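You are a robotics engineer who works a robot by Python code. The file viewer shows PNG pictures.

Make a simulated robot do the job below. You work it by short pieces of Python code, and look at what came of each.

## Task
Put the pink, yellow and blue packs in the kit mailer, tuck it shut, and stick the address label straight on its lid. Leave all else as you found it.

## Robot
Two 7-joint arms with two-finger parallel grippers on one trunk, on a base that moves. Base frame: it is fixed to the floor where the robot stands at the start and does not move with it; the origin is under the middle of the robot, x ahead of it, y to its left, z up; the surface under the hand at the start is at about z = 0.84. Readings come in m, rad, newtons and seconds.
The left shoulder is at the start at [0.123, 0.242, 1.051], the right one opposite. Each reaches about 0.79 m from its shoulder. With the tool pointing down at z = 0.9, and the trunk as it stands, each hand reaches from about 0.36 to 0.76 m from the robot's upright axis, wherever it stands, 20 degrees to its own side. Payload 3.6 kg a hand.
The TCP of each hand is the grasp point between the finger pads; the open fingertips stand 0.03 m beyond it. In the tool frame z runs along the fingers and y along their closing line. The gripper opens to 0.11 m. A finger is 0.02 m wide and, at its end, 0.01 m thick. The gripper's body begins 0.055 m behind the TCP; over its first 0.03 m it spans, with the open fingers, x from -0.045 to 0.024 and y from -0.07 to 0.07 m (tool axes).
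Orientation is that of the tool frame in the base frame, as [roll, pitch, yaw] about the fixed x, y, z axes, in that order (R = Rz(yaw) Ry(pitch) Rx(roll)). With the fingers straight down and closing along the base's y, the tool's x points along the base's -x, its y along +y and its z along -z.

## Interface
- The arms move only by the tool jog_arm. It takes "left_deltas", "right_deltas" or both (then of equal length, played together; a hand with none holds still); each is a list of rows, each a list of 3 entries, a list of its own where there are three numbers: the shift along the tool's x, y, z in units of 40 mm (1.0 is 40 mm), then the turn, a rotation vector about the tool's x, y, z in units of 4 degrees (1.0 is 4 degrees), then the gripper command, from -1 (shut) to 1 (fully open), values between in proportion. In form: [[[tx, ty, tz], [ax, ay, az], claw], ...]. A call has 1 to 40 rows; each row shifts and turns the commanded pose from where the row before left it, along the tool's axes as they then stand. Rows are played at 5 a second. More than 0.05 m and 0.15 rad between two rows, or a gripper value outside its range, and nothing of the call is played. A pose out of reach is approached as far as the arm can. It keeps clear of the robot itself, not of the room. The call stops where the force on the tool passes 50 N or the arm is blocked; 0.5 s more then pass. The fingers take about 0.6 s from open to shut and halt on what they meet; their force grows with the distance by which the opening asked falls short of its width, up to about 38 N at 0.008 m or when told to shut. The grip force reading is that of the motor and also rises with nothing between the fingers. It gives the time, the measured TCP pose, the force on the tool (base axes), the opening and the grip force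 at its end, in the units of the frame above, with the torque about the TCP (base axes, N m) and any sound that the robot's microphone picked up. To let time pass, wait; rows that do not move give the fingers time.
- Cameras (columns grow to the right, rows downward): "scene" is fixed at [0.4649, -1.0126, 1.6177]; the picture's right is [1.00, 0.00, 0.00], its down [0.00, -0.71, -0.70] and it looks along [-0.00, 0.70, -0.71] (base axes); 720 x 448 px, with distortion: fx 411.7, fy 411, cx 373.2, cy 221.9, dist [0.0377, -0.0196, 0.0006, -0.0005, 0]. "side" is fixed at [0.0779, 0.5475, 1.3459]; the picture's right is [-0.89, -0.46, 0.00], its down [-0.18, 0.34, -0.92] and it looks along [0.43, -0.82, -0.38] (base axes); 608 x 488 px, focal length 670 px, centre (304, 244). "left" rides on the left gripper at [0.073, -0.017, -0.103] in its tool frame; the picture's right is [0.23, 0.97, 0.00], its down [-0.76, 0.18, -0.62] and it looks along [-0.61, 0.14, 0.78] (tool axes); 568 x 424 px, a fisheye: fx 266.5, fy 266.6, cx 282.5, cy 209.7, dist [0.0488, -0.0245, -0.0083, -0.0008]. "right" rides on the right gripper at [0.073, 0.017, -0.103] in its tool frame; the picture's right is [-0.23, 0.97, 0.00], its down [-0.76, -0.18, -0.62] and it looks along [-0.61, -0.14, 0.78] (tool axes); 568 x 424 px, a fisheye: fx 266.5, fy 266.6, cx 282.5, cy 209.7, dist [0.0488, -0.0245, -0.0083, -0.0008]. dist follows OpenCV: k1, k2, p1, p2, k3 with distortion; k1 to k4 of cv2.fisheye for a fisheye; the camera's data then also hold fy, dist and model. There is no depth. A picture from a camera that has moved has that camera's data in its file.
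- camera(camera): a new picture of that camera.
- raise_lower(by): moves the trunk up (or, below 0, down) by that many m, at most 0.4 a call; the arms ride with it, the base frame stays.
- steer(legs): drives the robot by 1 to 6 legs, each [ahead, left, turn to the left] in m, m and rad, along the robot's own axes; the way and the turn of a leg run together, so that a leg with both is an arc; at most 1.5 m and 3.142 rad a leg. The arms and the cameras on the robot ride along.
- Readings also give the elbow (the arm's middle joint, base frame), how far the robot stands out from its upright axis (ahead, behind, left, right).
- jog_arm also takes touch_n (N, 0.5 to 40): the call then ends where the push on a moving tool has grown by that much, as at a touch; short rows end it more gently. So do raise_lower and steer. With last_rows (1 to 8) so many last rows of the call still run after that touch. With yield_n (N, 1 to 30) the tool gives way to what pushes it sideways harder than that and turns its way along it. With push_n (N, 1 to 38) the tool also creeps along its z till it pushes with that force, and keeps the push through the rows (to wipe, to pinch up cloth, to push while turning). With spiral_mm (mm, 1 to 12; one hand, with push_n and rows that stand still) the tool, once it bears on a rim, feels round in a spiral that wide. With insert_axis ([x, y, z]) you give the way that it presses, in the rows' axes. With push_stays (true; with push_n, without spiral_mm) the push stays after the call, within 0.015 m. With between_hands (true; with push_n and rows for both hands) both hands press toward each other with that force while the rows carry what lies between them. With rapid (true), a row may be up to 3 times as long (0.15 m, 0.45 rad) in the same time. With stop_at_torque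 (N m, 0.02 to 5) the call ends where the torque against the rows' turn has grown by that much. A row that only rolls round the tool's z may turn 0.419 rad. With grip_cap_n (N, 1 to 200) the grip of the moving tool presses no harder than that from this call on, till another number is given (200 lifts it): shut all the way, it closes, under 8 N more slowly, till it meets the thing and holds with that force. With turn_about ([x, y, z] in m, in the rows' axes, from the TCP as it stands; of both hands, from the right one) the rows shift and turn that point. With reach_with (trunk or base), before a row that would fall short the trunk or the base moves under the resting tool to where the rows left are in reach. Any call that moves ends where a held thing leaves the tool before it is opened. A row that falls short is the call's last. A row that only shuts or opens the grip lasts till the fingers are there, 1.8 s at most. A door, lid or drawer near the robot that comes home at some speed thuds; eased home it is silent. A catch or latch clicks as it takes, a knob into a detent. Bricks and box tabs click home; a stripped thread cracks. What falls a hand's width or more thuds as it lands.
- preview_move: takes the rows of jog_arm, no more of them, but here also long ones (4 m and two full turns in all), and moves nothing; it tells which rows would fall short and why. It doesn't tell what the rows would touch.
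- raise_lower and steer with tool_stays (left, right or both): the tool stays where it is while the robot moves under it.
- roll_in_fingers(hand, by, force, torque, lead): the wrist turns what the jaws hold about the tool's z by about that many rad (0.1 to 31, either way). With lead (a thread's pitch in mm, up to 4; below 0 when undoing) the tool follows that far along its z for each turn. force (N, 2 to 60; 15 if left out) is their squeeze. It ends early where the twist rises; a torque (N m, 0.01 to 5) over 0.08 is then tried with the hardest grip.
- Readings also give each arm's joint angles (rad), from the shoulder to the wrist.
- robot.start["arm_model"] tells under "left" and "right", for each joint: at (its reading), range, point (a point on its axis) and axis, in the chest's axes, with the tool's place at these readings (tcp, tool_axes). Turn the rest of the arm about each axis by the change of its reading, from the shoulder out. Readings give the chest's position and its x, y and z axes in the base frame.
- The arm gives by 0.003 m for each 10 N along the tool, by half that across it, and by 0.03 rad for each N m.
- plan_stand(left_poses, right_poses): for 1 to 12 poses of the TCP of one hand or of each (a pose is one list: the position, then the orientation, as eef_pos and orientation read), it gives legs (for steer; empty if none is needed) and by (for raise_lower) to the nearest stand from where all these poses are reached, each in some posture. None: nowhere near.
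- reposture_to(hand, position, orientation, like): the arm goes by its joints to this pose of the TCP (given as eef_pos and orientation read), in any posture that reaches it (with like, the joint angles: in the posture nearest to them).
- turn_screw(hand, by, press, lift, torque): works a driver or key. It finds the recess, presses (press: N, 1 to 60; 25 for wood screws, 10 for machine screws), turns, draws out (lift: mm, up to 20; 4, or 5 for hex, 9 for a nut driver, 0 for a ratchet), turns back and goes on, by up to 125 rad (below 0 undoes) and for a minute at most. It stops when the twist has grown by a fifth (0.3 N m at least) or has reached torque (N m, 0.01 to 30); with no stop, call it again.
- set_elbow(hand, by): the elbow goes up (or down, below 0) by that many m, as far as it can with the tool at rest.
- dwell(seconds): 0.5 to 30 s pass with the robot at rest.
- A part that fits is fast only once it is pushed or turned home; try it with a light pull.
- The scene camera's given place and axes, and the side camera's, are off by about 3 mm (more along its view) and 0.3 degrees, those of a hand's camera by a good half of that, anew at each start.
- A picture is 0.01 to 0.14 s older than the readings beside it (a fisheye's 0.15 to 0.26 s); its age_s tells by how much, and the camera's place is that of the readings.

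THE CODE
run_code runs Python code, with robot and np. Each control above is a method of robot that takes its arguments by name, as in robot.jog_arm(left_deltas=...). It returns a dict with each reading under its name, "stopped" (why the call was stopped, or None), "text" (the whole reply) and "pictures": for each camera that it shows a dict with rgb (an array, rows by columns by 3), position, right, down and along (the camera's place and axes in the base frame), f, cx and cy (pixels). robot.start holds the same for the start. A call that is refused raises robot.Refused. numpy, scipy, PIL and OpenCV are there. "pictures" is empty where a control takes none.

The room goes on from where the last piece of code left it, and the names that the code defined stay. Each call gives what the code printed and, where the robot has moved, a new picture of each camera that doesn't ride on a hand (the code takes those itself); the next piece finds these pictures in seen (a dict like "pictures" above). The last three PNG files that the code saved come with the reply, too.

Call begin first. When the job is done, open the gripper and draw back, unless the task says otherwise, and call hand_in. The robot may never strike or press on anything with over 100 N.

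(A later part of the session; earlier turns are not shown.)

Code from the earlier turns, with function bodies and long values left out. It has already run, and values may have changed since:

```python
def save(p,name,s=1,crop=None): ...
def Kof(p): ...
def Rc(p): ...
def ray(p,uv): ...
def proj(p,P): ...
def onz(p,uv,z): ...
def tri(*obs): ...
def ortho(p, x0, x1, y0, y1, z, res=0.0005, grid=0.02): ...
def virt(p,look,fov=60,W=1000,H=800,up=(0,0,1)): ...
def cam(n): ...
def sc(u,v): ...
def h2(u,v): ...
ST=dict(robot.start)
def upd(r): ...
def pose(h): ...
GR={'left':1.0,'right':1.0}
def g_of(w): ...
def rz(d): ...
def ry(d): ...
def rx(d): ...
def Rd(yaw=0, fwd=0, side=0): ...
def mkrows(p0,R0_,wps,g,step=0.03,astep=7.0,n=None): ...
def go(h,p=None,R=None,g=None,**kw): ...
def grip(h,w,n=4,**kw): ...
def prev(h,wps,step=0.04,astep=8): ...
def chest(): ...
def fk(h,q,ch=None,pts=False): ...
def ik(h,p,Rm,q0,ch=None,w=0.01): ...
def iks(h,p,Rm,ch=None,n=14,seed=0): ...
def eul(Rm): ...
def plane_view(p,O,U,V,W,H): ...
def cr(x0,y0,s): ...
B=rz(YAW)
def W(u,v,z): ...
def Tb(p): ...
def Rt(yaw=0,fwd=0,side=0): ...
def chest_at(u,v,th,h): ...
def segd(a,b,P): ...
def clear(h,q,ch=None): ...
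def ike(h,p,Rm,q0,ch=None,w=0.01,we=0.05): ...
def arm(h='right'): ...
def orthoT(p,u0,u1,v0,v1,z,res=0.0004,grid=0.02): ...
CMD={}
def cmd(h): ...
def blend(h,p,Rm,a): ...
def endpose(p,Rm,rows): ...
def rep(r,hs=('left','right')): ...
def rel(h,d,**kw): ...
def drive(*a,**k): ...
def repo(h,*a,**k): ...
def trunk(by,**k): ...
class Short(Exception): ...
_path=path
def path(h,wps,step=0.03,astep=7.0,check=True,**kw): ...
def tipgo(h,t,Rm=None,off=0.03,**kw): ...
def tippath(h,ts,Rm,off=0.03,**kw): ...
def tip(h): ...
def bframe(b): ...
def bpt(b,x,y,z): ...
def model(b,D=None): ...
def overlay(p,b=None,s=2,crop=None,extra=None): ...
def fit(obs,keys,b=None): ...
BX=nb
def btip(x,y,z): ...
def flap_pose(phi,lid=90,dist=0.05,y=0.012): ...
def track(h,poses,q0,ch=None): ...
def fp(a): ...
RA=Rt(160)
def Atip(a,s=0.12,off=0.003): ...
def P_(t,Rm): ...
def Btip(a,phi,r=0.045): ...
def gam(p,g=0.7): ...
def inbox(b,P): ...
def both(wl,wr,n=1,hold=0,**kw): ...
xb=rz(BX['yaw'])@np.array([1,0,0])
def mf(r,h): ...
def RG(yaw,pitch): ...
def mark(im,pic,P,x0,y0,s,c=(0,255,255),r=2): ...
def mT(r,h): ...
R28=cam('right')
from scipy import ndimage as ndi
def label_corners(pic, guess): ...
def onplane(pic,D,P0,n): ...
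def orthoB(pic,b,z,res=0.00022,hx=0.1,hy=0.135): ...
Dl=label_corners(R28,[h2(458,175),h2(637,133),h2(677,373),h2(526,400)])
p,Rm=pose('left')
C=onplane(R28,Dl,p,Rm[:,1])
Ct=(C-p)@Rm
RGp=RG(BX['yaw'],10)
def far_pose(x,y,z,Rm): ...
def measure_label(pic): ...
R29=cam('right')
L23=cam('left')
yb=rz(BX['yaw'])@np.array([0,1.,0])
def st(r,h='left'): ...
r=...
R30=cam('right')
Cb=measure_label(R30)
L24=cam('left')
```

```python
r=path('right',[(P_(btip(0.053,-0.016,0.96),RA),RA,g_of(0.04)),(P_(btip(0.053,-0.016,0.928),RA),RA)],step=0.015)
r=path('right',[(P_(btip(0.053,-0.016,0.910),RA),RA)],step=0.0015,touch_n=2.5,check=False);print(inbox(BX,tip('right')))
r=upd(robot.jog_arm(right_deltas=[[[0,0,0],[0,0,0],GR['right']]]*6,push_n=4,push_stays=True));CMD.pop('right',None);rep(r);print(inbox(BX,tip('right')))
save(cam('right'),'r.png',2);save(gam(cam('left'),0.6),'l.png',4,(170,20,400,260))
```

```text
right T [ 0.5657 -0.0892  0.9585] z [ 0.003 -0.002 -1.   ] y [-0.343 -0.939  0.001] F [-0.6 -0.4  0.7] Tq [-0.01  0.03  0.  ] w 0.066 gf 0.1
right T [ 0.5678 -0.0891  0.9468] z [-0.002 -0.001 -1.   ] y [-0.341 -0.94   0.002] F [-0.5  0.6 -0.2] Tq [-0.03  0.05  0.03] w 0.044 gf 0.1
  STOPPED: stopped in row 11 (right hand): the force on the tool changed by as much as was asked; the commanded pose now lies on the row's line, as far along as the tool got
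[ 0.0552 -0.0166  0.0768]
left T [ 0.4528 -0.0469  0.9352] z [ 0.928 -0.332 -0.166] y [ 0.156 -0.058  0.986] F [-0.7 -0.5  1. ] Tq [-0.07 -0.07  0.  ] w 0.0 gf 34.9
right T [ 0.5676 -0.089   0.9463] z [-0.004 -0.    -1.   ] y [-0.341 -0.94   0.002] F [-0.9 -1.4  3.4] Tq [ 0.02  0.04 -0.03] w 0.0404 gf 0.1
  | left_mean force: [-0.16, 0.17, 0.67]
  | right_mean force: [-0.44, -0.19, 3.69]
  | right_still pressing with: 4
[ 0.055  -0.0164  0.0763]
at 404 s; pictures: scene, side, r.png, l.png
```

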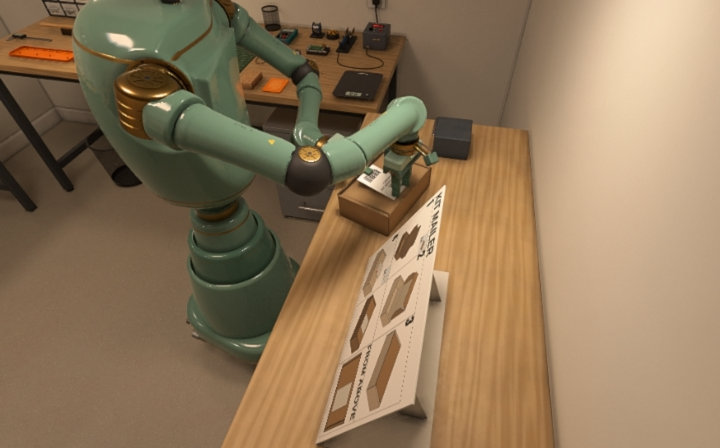

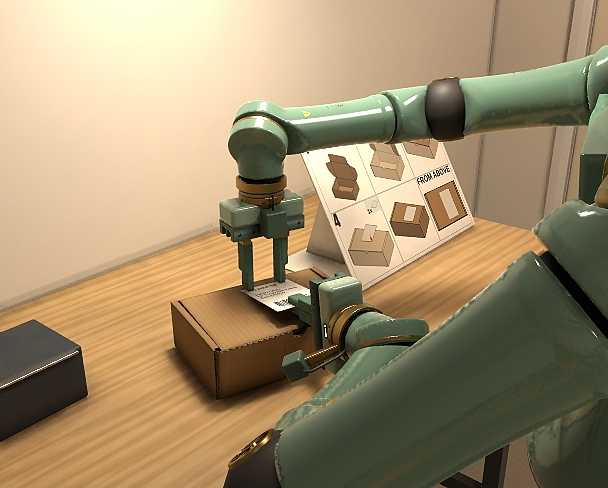

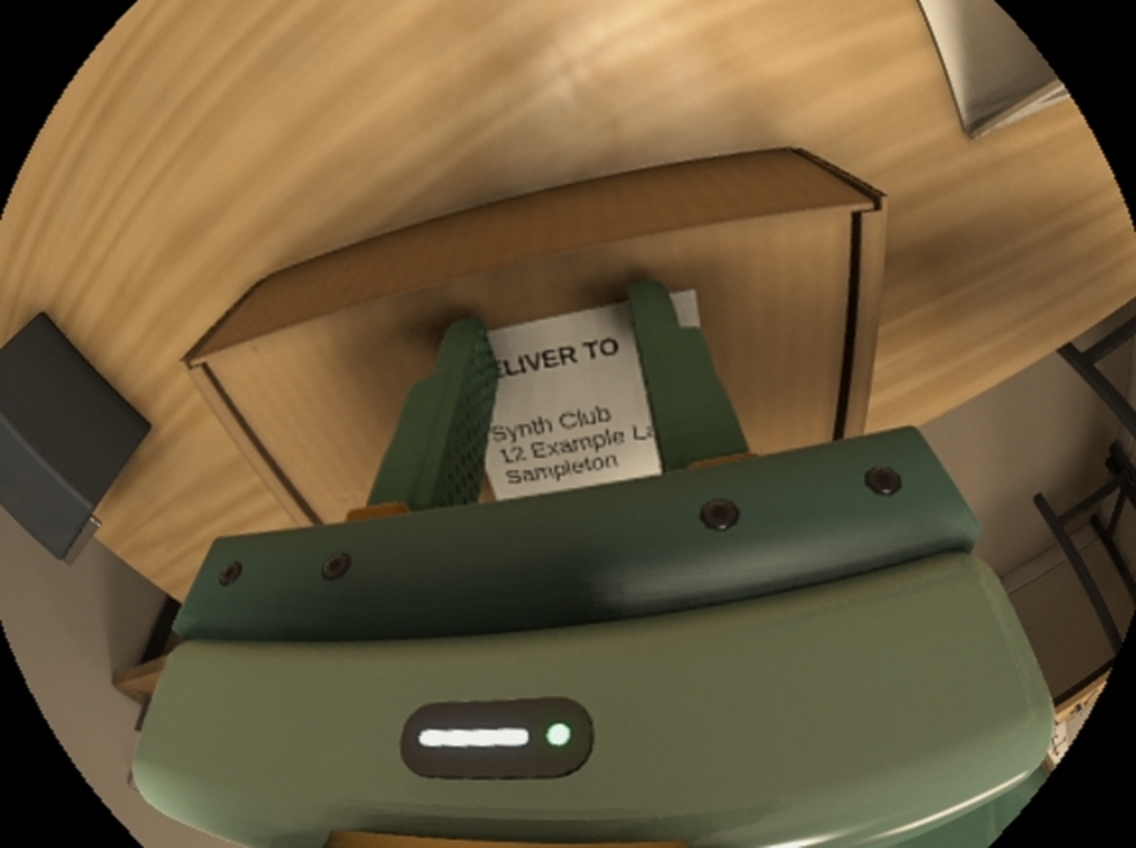

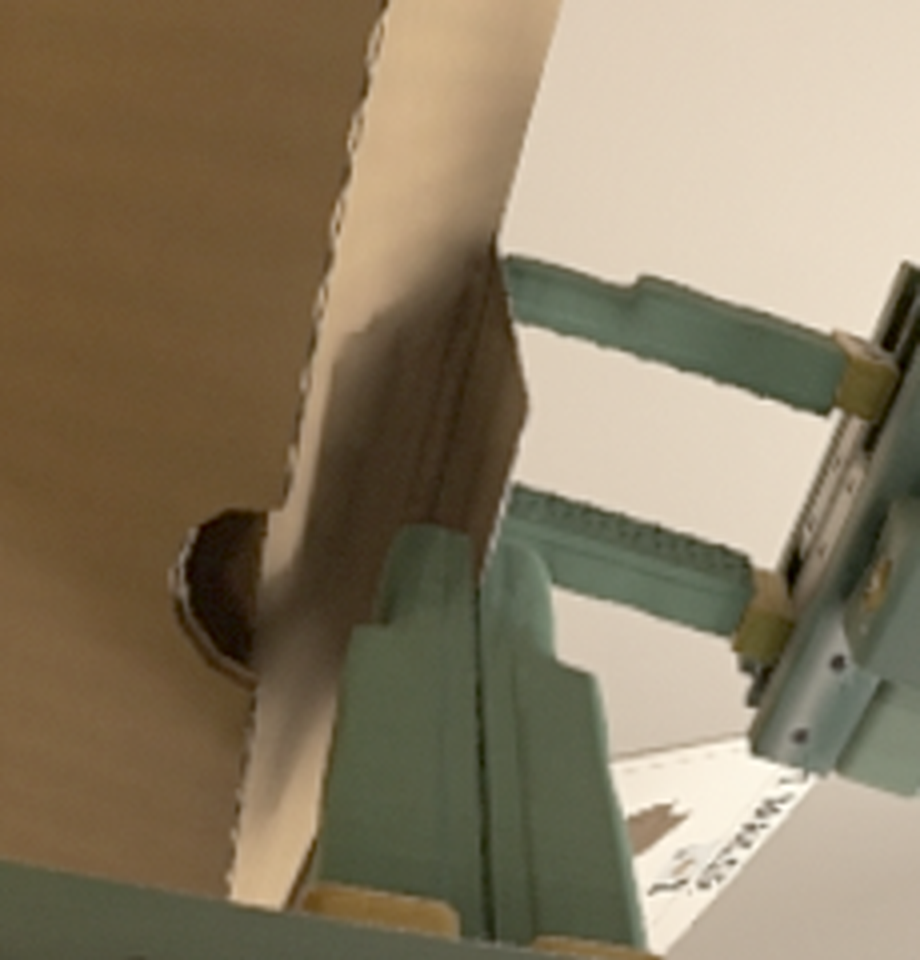

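```python
r=grip('left',0.004,n=5)
La=cam('left');save(gam(La,0.6),'la.png',4,(170,20,400,260))
p,Rm=cmd('left')
r=go('left',p-Rm[:,2]*0.028,step=0.0015,hold=4,check=False);rep(r,('right',));print(inbox(BX,tip('right')))
save(cam('right'),'r.png',2);save(gam(cam('left'),0.6),'l.png',4,(170,20,400,260))
```

```text
left T [ 0.4526 -0.047   0.9351] z [ 0.928 -0.332 -0.166] y [ 0.156 -0.058  0.986] F [-1.1 -0.3 -0.7] Tq [0.03 0.03 0.02] w 0.004 gf 0.0
  | left_mean force: [-0.01, 0.18, -0.32]
  | right_mean force: [0.24, -0.43, 3.31]
  | right_still pressing with: 4
left T [ 0.4263 -0.036   0.9406] z [ 0.928 -0.332 -0.166] y [ 0.156 -0.058  0.986] F [ 0.2 -0.2 -0.2] Tq [-0.01 -0.04  0.02] w 0.0039 gf 0.0
  | left_mean force: [-0.14, 0.29, 0.27]
  | right_mean force: [-1.17, -0.18, 3.36]
  | right_still pressing with: 4
right T [ 0.5661 -0.089   0.9445] z [-0.002 -0.001 -1.   ] y [-0.341 -0.94   0.002] F [-1.8 -0.8  3.7] Tq [-0.01 -0.01 -0.02] w 0.0404 gf 0.1
  | left_mean force: [-0.14, 0.29, 0.27]
  | right_mean force: [-1.17, -0.18, 3.36]
  | right_still pressing with: 4
[ 0.0536 -0.017   0.0745]
at 411 s; pictures: scene, side, la.png, r.png, l.png
```

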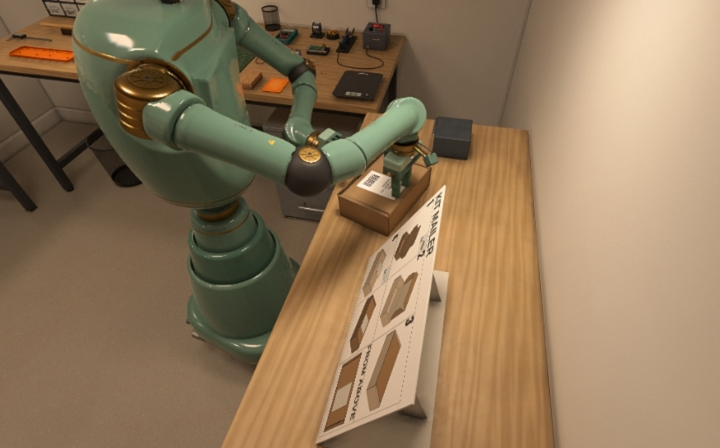

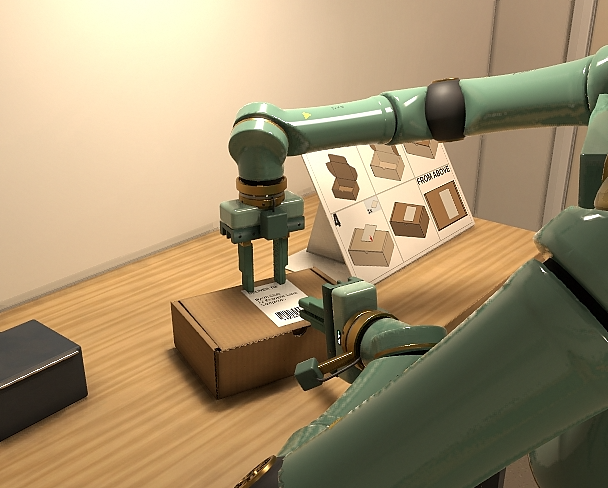

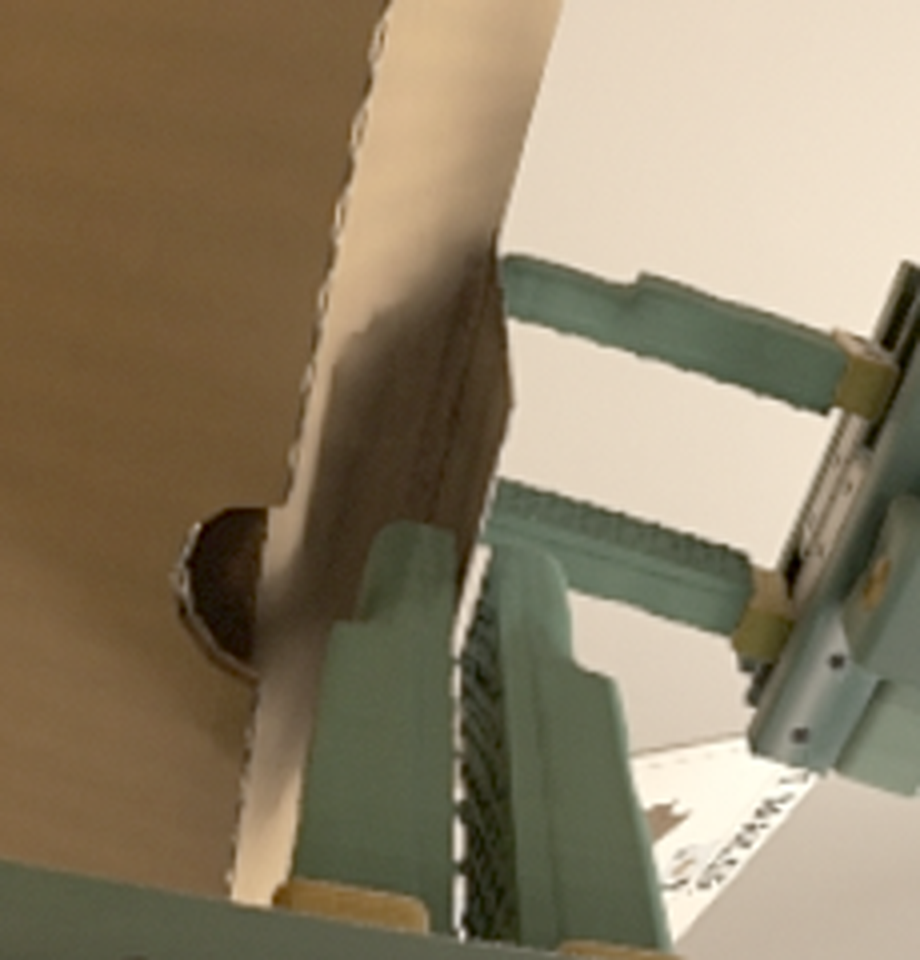

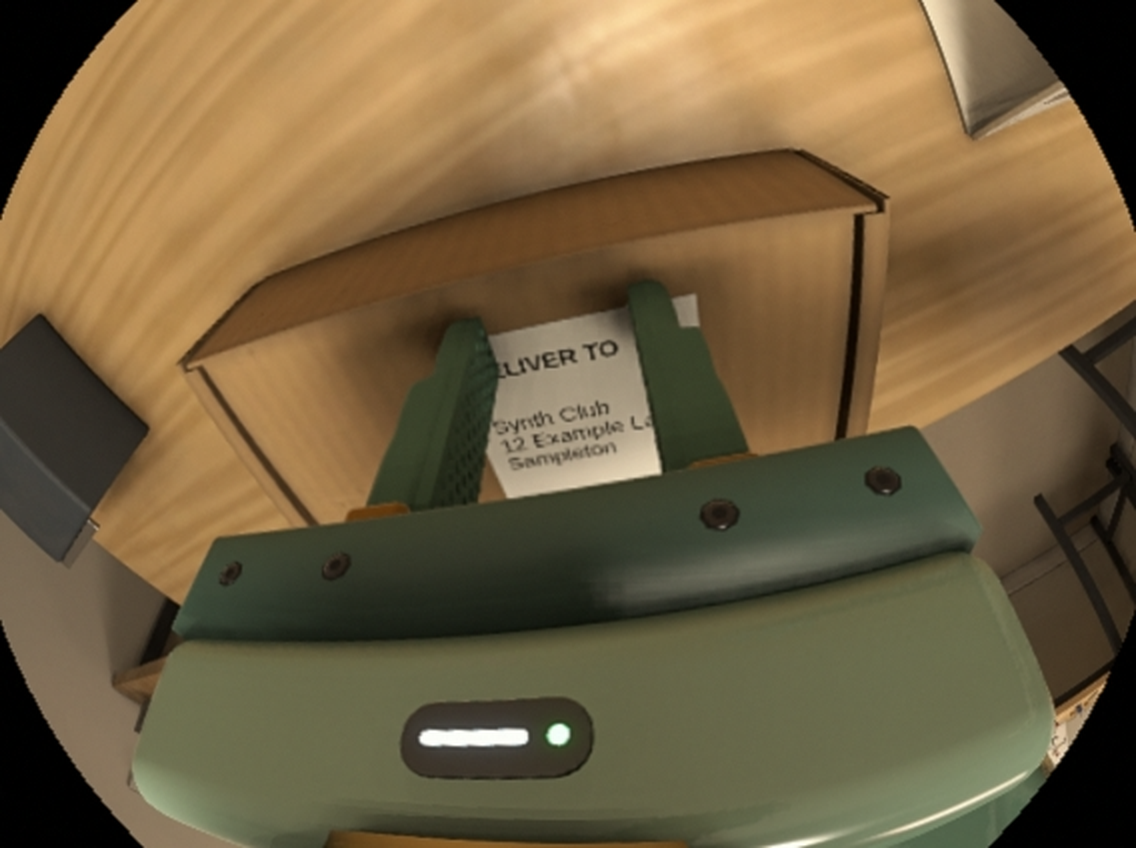

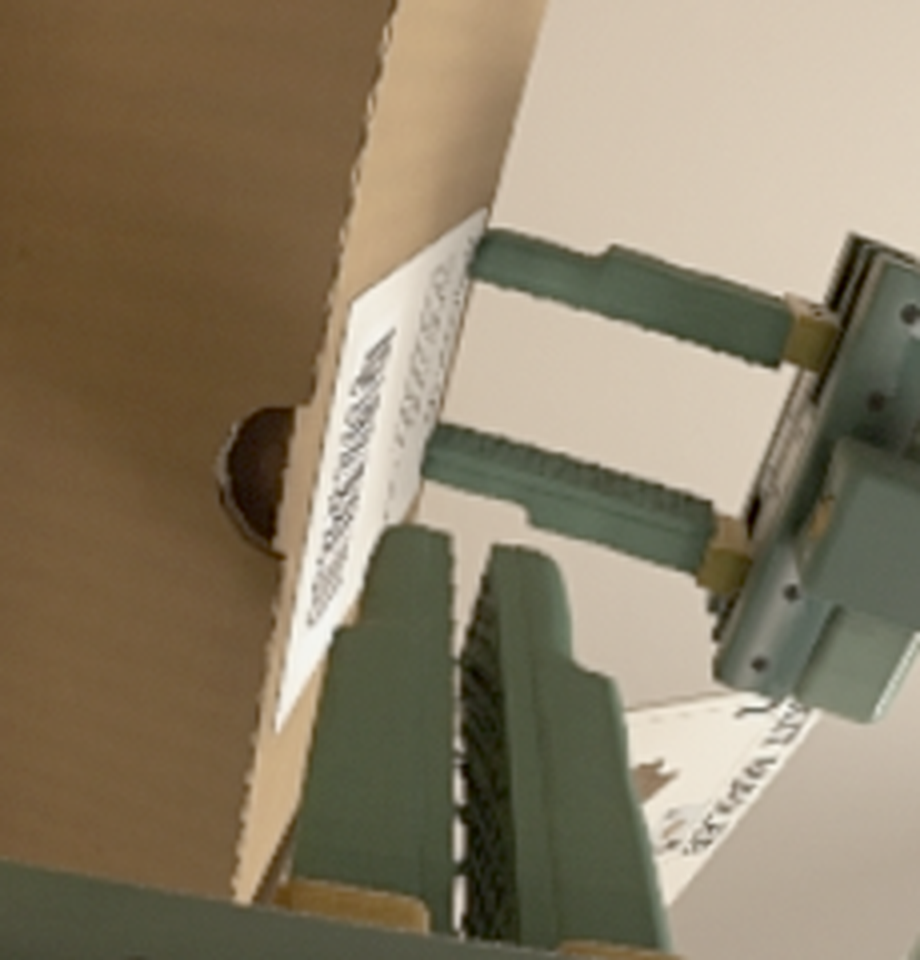

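```python
p,Rm=cmd('left')
r=path('left',[(p-Rm[:,2]*0.02+np.array([0,0,0.02]),Rm),(W(0.42,0.17,1.0),RG(-10,20),1)],step=0.02)
r=rel('right',(0,0,0.01),step=0.002,check=False)
r=path('right',[(W(*btip(0.02,-0.02,1.05)),RA,1)],hold=3)
R31=cam('right');save(orthoB(R31,BX,0.912),'o.png')
def flat_label(pic,cx=0.002,cy=-0.016):
    P0=W(*btip(0,0,0.9115));n=B@rz(BX['yaw'])@np.array([-np.sin(np.radians(1.7)),0,np.cos(np.radians(1.7))])
    G=[W(*btip(cx+a*0.0563,cy+b_*0.0377,0.9115+a*0.0017)) for a,b_ in[(1,1),(1,-1),(-1,-1),(-1,1)]]
    D=label_corners(pic,proj(pic,G));Cb=np.array([inbox(BX,Tb(c)) for c in onplane(pic,D,P0,n)])
    e=(Cb[0]+Cb[1]-Cb[2]-Cb[3]);print(Cb,'centre',Cb.mean(0),'angle %.2f'%np.degrees(np.arctan2(e[1],e[0])));return Cb
_=flat_label(R31)
```

```text
left T [0.4185 0.1701 1.0005] z [ 0.925 -0.164 -0.343] y [ 0.338 -0.059  0.939] F [0.1 0.7 0.4] Tq [-0.    0.01  0.04] w 0.1101 gf 0.0
  | right_still pressing with: 4
right T [ 0.5664 -0.0869  0.9533] z [-0.002 -0.001 -1.   ] y [-0.341 -0.94   0.002] F [0.6 0.1 0.4] Tq [-0.02  0.01 -0.01] w 0.0404 gf 0.0
right T [ 0.533  -0.0809  1.0475] z [ 0.003  0.002 -1.   ] y [-0.341 -0.94  -0.003] F [ 0.1 -0.3  0.2] Tq [0.01 0.03 0.  ] w 0.1098 gf 0.0
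  | left_mean force: [0.07, 0.23, -0.26]
  | right_mean force: [-0.17, 0.01, -0.1]
[[ 0.0576  0.0214  0.0732]
 [ 0.0579 -0.0544  0.0732]
 [-0.0552 -0.0544  0.0699]
 [-0.0554  0.0212  0.0699]] centre [ 0.0012 -0.0165  0.0715] angle 0.06
at 417 s; pictures: scene, side, o.png
```

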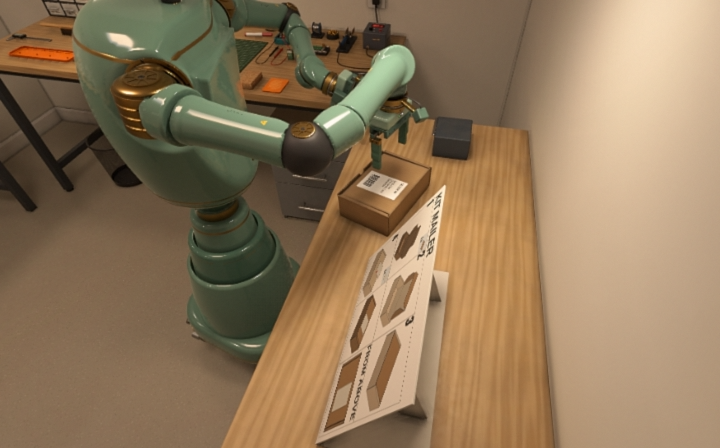

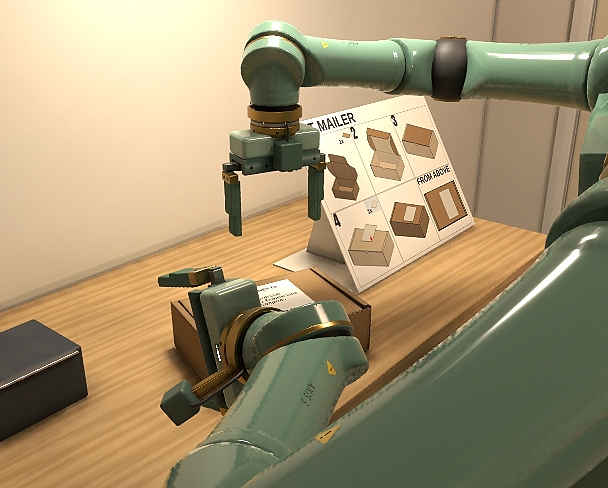

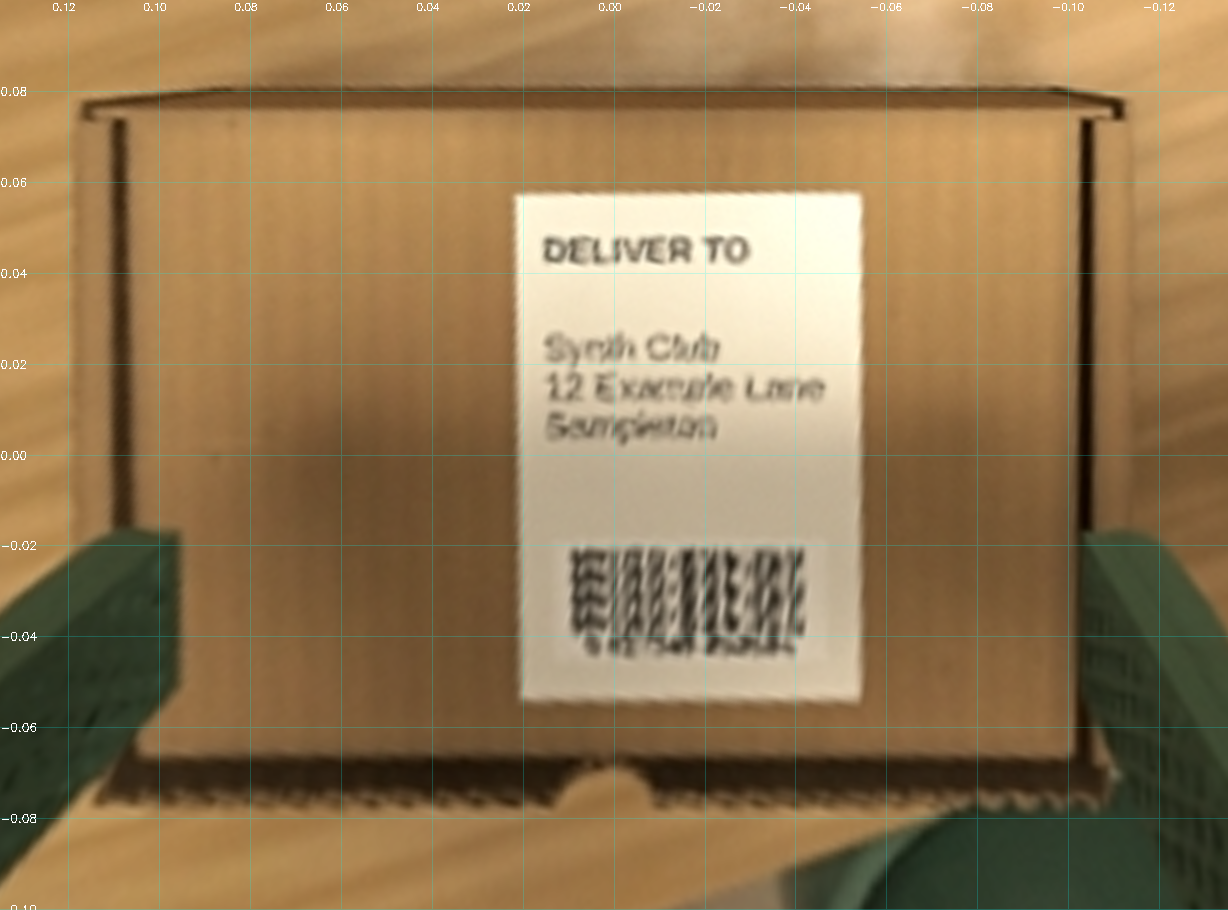

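```python
def press(x,w,F=10):
    zs=0.9115+x*0.03
    r=path('right',[(P_(btip(x,-0.0165,zs+0.012),RA),RA,g_of(w))],hold=4,quiet=True)
    r=_path('right',[(P_(btip(x,-0.0165,zs-0.004),RA),RA)],step=0.002,touch_n=3,quiet=True) if False else upd(robot.jog_arm(right_deltas=mkrows(*cmd('right'),[(P_(btip(x,-0.0165,zs-0.004),RA),RA)],GR['right'],0.002)[0],touch_n=3));CMD.pop('right',None)
    r=upd(robot.jog_arm(right_deltas=[[[0,0,0],[0,0,0],GR['right']]]*9,push_n=F));CMD.pop('right',None)
    print(x,w,inbox(BX,tip('right')),mf(r,'right'),ST['right_grip_width'],r['stopped'],[l for l in r['text'].split('\n') if l.split(':')[0] not in robot.start and 'mean' not in l and 'allow' not in l])
    r=rel('right',(0,0,0.014),step=0.005,quiet=True,check=False)
r=path('right',[(P_(btip(0.0,-0.0165,0.95),RA),RA,g_of(0.002))],hold=5)
for x,w in[(0.0,0.002),(0.04,0.002),(-0.038,0.002),(-0.041,0.046),(-0.014,0.046),(0.014,0.046),(0.043,0.046)]: press(x,w)
r=path('right',[(W(*btip(0.02,-0.02,1.05)),RA,1)],hold=3)
R32=cam('right');save(orthoB(R32,BX,0.912),'o.png');_=flat_label(R32)
```

```text
right T [ 0.5144 -0.0714  0.979 ] z [ 0.006 -0.001 -1.   ] y [-0.338 -0.941 -0.001] F [-0.4  0.4  0. ] Tq [-0.    0.01 -0.01] w 0.0656 gf 0.0
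  | left_mean force: [0.02, 0.07, -0.03]
  | right_mean force: [-0.03, 0.27, 0.13]
0.0 0.002 [ 0.0007 -0.0165  0.0707] [-0.8 -2.3  8.7] 0.0002 None []
0.04 0.002 [ 0.0392 -0.0167  0.0736] [-1.1 -2.3  8.7] 0.0002 None []
-0.038 0.002 [-0.0381 -0.0159  0.0717] [-0.7 -2.2  9.2] 0.0002 None []
-0.041 0.046 [-0.0404 -0.0163  0.0715] [-1.5  0.3  9. ] 0.046 None []
-0.014 0.046 [-0.0154 -0.0162  0.0718] [-0.6 -2.3  9.1] 0.046 None []
0.014 0.046 [ 0.0152 -0.0164  0.0722] [ 0.4 -0.6  8.8] 0.0458 None []
0.043 0.046 [ 0.0424 -0.0153  0.0728] [ 0.9 -0.8  9. ] 0.0458 None []
right T [ 0.5315 -0.0828  1.0461] z [-0.006  0.001 -1.   ] y [-0.342 -0.94   0.002] F [ 0.5  0.5 -0.6] Tq [-0.01  0.02 -0.01] w 0.1099 gf 0.1
  | left_mean force: [0.08, 0.13, 0.01]
  | right_mean force: [-0.41, 0.08, 0.28]
[[ 0.0575  0.0212  0.0732]
 [ 0.0579 -0.0548  0.0732]
 [-0.0554 -0.055   0.0699]
 [-0.0557  0.0206  0.0698]] centre [ 0.001  -0.017   0.0715] angle 0.19
at 463 s; pictures: scene, side, o.png
```

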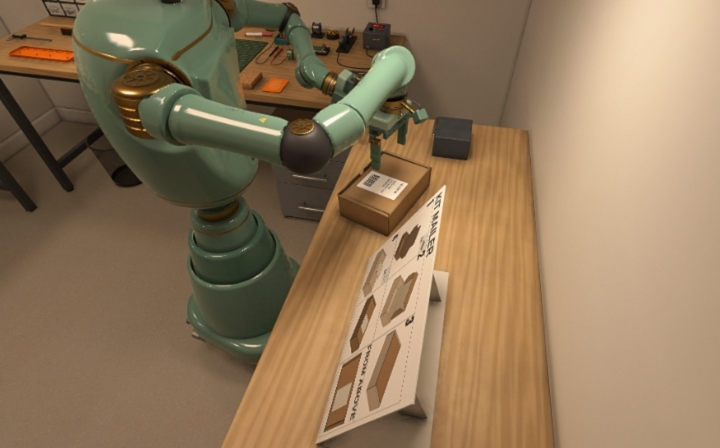

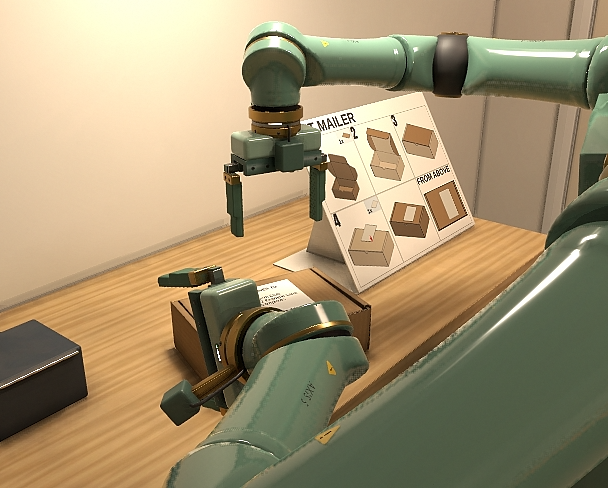

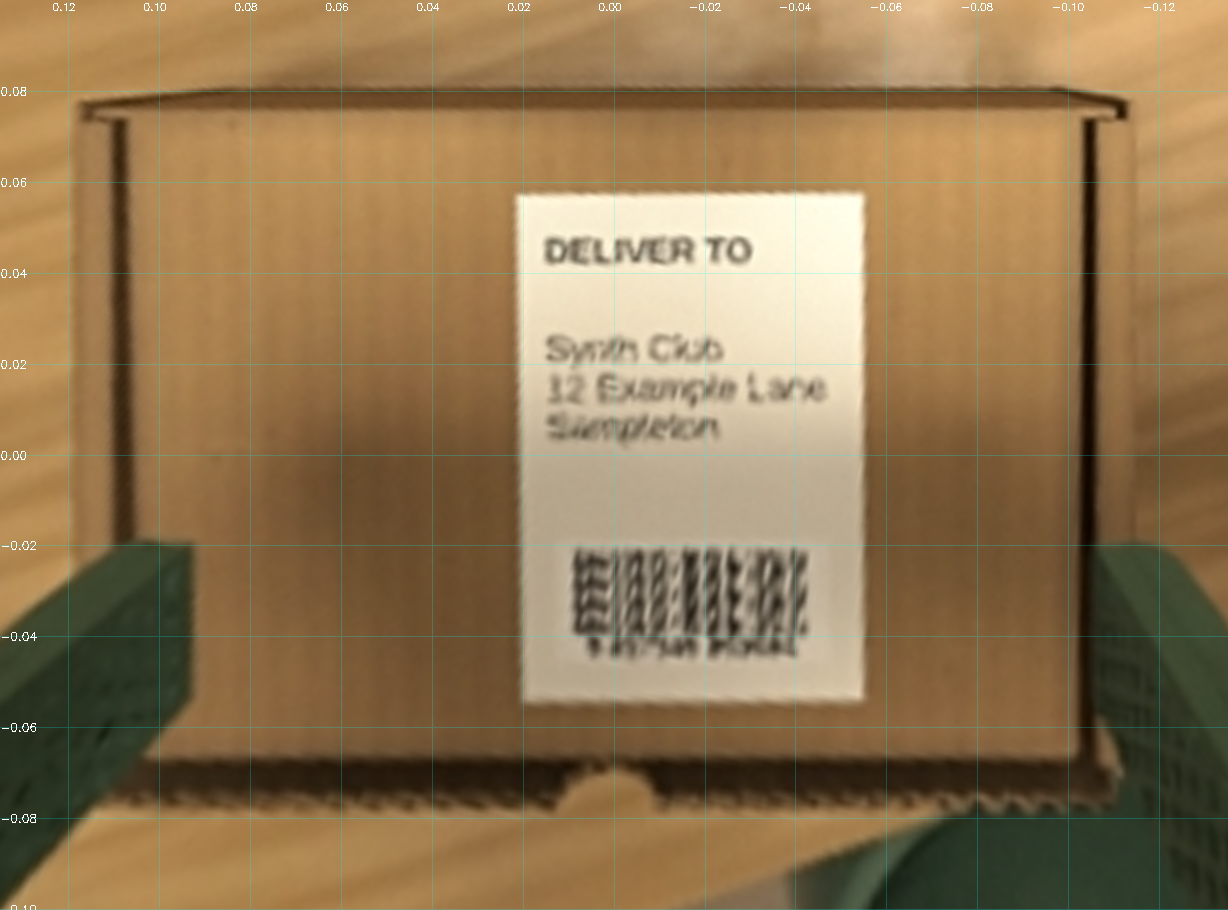

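```python
r=path('right',[(P_(btip(0.0,-0.0165,0.925),RA),RA,1)],hold=2)
r=path('right',[(P_(btip(0.0,-0.0165,0.906),RA),RA)],step=0.002,touch_n=3,check=False)
r=upd(robot.jog_arm(right_deltas=[[[0,0,0],[0,0,0],1.0]]*6,push_n=7));CMD.pop('right',None);rep(r,('right',))
p,Rm=pose('right');t_in=inbox(BX,Tb(p))
nb=dict(BX,u=0.5185,v=-0.075,yaw=-10)
rows,_=mkrows(p,Rm,[(W(*bpt(nb,*t_in)),rz(nb['yaw']-BX['yaw'])@Rm)],1.0,step=0.002,astep=0.9)
r=upd(robot.jog_arm(right_deltas=rows+[[[0,0,0],[0,0,0],1.0]]*2,push_n=7));rep(r,('right',))
R33=cam('right');save(overlay(R33,nb),'r.png');save(overlay(cam('scene'),nb,s=8,crop=(320,140,440,250)),'s.png')
```

```text
right T [ 0.5154 -0.0693  0.9532] z [-0.005  0.003 -1.   ] y [-0.342 -0.94  -0.001] F [-0.3 -0.3  0.4] Tq [ 0.03  0.01 -0.04] w 0.1099 gf 0.0
  | left_mean force: [0.1, 0.26, 0.23]
  | right_mean force: [-0.04, -0.05, -0.49]
right T [ 0.516  -0.0685  0.9413] z [-0.005  0.003 -1.   ] y [-0.342 -0.94  -0.001] F [-0.9 -1.   1.7] Tq [ 0.02 -0.02  0.02] w 0.1099 gf 0.0
  STOPPED: stopped in row 9 (right hand): the force on the tool changed by as much as was asked; the commanded pose now lies on the row's line, as far along as the tool got
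right T [ 0.515  -0.0702  0.9421] z [-0.005  0.003 -1.   ] y [-0.342 -0.94  -0.001] F [-2.   1.6  6.2] Tq [-0.06 -0.   -0.04] w 0.1098 gf 0.0
  | left_mean force: [-0.17, 0.02, 0.03]
  | right_mean force: [-0.87, 0.86, 5.78]
right T [ 0.5148 -0.0899  0.943 ] z [ 0.001 -0.004 -1.   ] y [-0.182 -0.983  0.004] F [-1.7  1.5  6.2] Tq [ 0.05 -0.03 -0.06] w 0.1098 gf 0.0
  | left_mean force: [0.46, 0.33, 0.1]
  | right_mean force: [0.33, 3.01, 7.75]
at 471 s; pictures: scene, side, r.png, s.png
```

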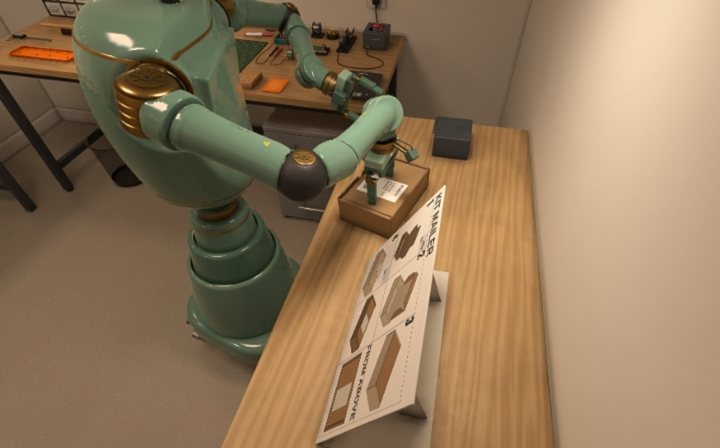

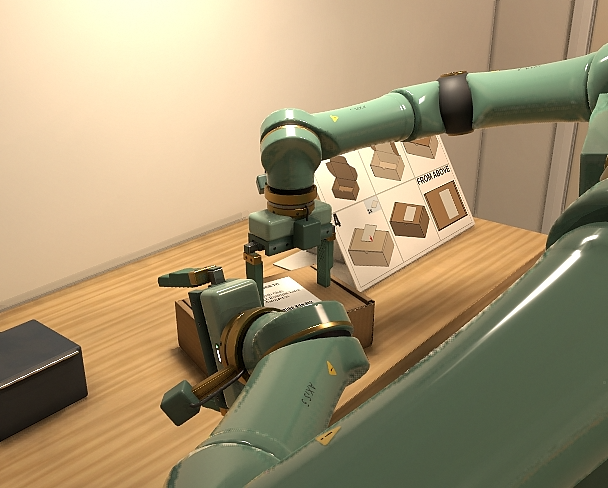

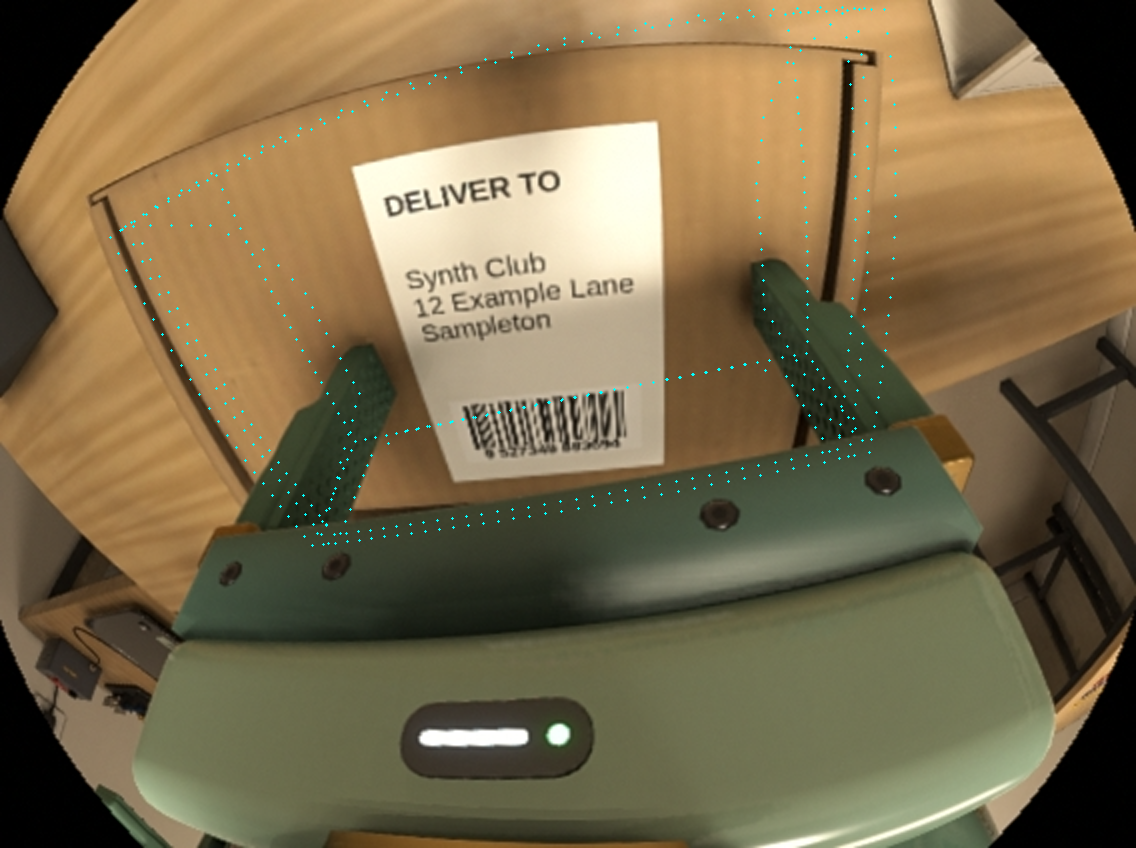

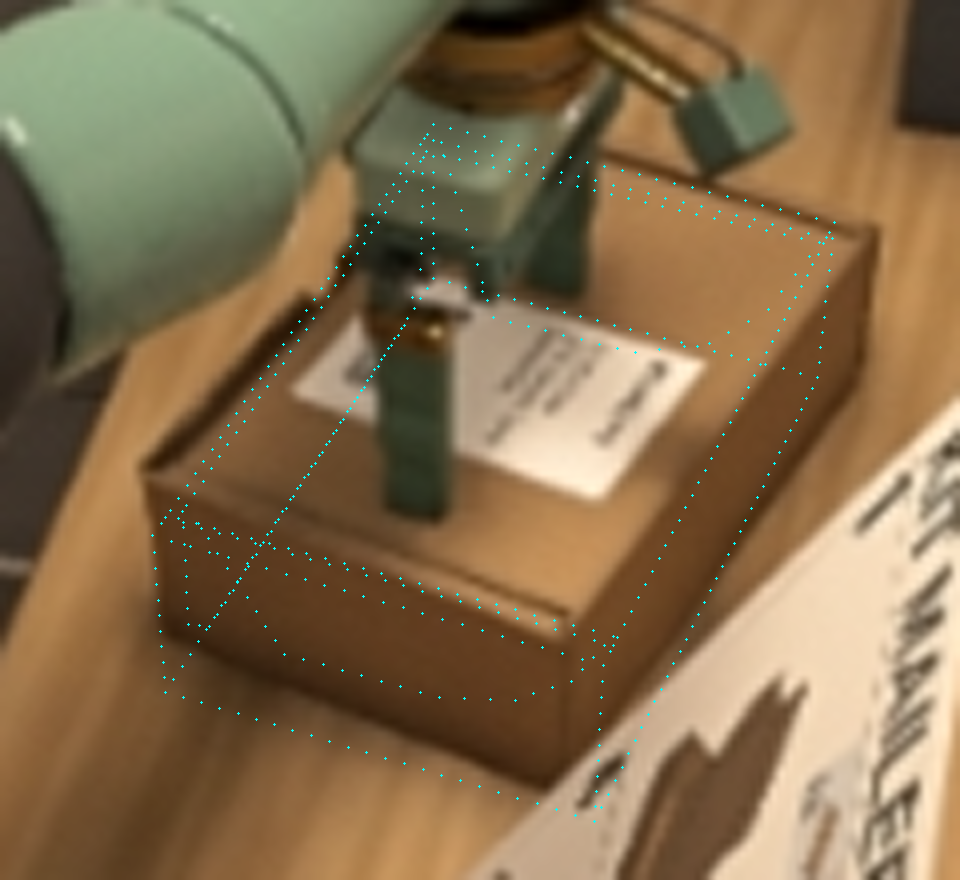

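```python
import inspect
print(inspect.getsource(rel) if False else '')
print(pose('right'))
r=rel('right',(0,0,0.012),step=0.002,check=False)
print(pose('right'))
r=rel('right',(0,0,0.09))
print(pose('right'))
```

```text
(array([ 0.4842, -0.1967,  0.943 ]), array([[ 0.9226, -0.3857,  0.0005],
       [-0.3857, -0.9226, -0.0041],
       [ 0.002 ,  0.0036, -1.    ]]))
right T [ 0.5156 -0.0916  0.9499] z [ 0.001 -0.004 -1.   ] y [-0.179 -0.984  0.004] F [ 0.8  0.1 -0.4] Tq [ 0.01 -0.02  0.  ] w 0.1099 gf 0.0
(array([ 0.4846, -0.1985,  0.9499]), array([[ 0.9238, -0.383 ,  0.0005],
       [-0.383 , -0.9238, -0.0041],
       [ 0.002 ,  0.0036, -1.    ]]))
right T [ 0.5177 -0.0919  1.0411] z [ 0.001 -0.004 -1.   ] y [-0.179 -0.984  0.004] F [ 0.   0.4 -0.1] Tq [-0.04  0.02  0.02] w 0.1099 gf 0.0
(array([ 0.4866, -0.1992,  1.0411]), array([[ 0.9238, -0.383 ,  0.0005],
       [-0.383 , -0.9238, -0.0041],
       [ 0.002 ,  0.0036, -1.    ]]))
at 473 s; pictures: scene, side
```

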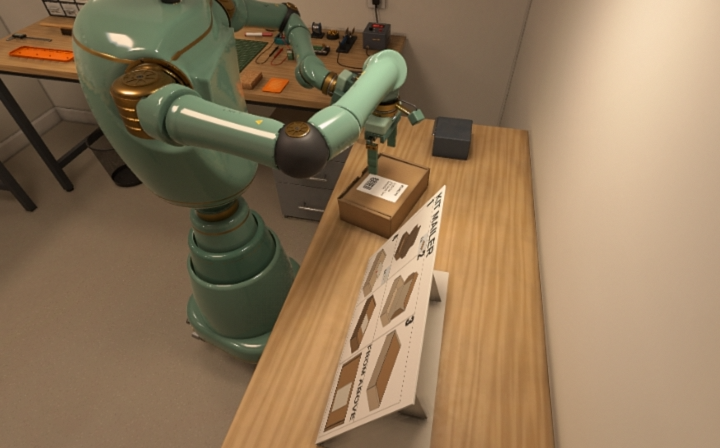

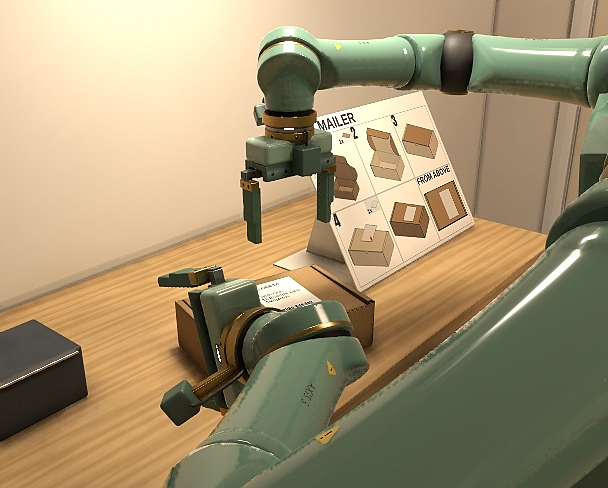

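```python
pr=cam('right'); save(pr,'r.png',2)
pl=cam('left'); save(pl,'l.png',2)
ps=cam('scene'); save(ps,'s.png',5,(320,135,470,255))
print(BX)
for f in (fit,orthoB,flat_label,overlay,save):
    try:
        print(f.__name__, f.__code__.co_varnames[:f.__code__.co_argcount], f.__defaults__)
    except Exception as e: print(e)
```

```text
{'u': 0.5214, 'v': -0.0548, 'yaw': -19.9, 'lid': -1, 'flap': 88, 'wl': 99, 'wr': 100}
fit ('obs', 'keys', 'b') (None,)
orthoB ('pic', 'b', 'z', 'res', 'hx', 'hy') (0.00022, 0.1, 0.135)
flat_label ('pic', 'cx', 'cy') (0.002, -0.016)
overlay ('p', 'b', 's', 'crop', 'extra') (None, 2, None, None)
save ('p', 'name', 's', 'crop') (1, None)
at 473 s; pictures: r.png, l.png, s.png
```

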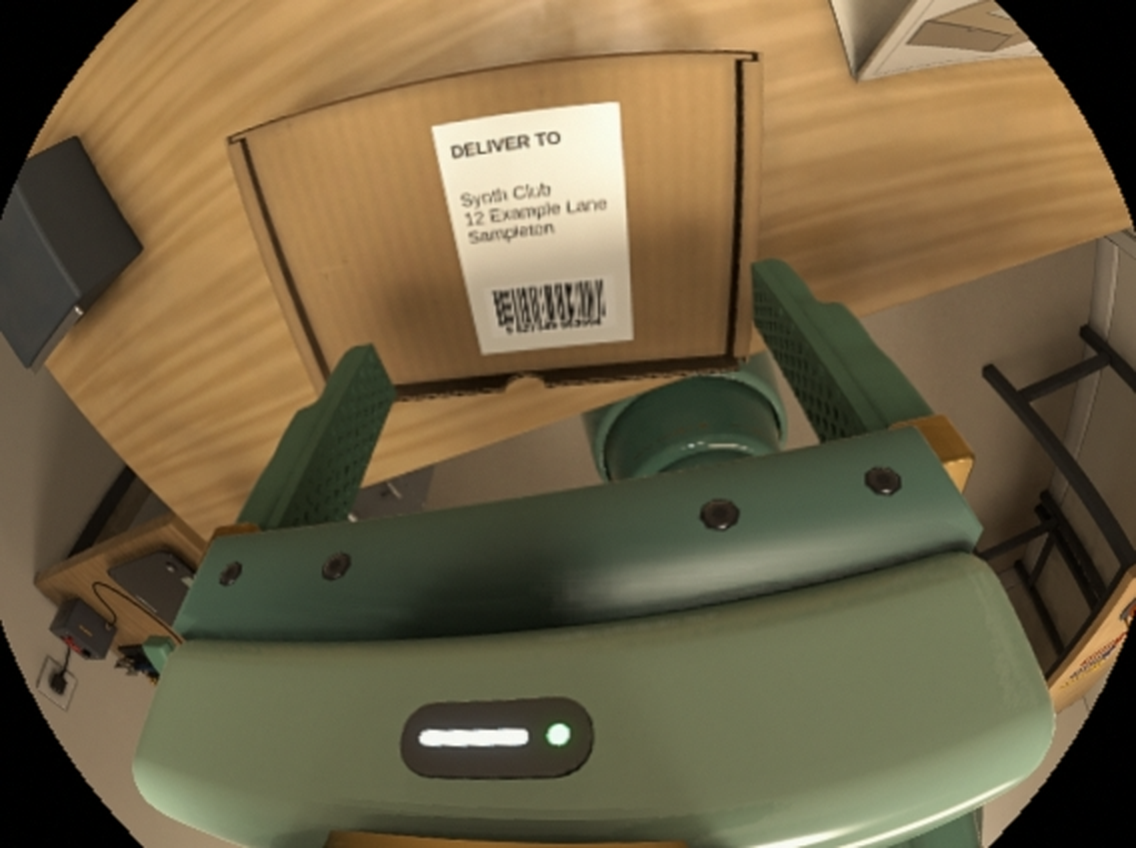

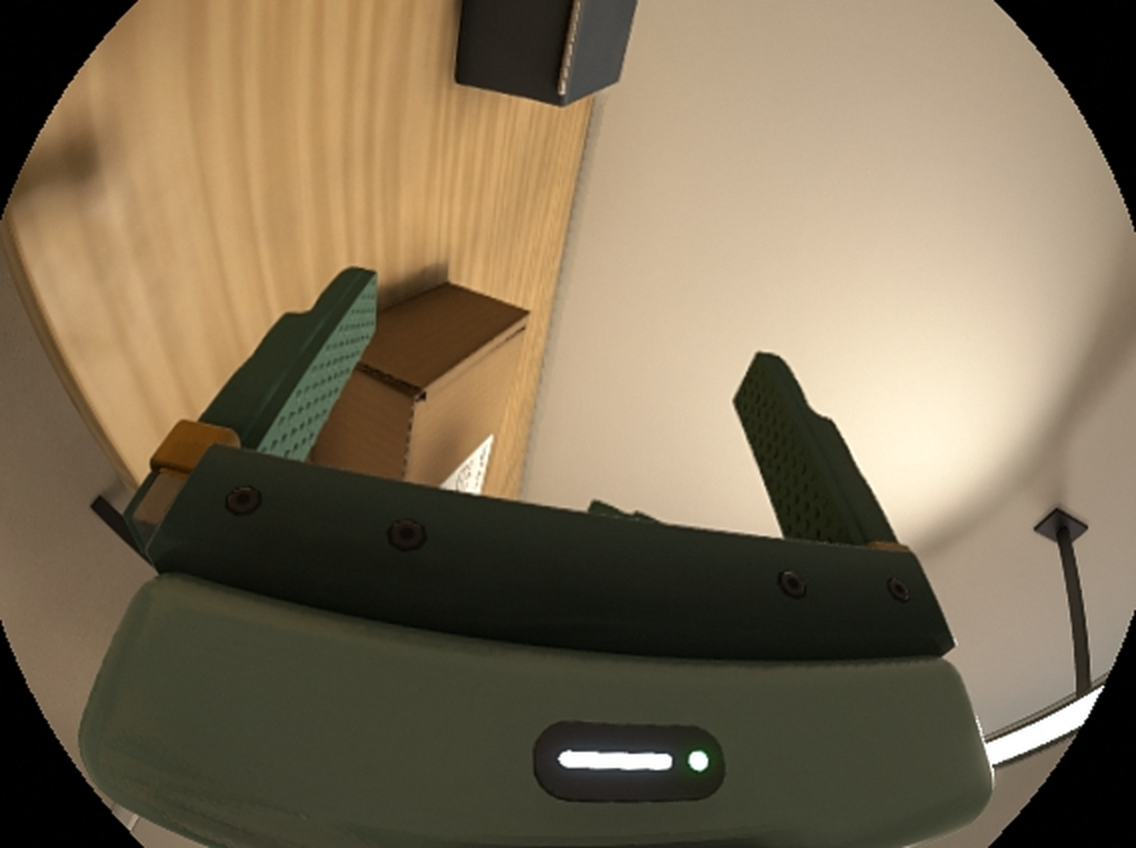

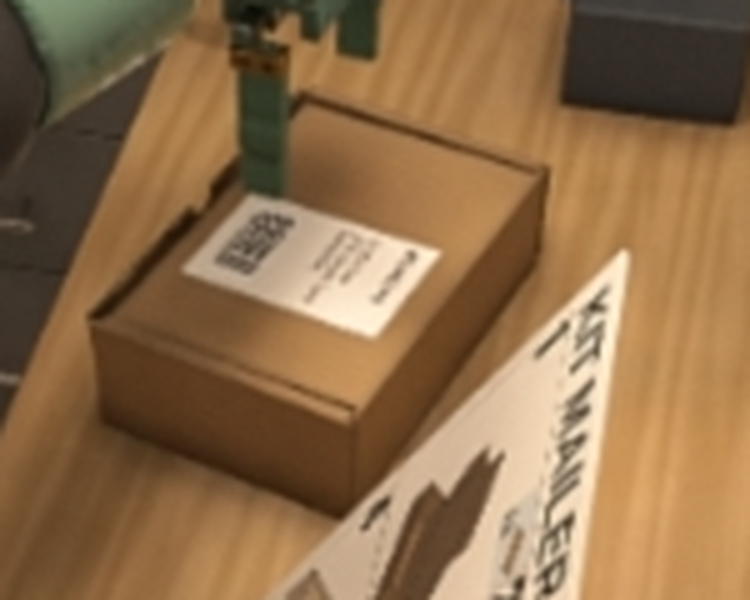

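```python
b=dict(BX); b.update(u=0.520,v=-0.063,yaw=-16)
o=orthoB(pr,b,0.912)
print(type(o), getattr(o,'shape',None))
from PIL import Image
if isinstance(o,np.ndarray): Image.fromarray(o).save('o.png')
elif hasattr(o,'save'): o.save('o.png')
```

```text
<class 'numpy.ndarray'> (910, 1228, 3)
at 473 s; pictures: o.png
```

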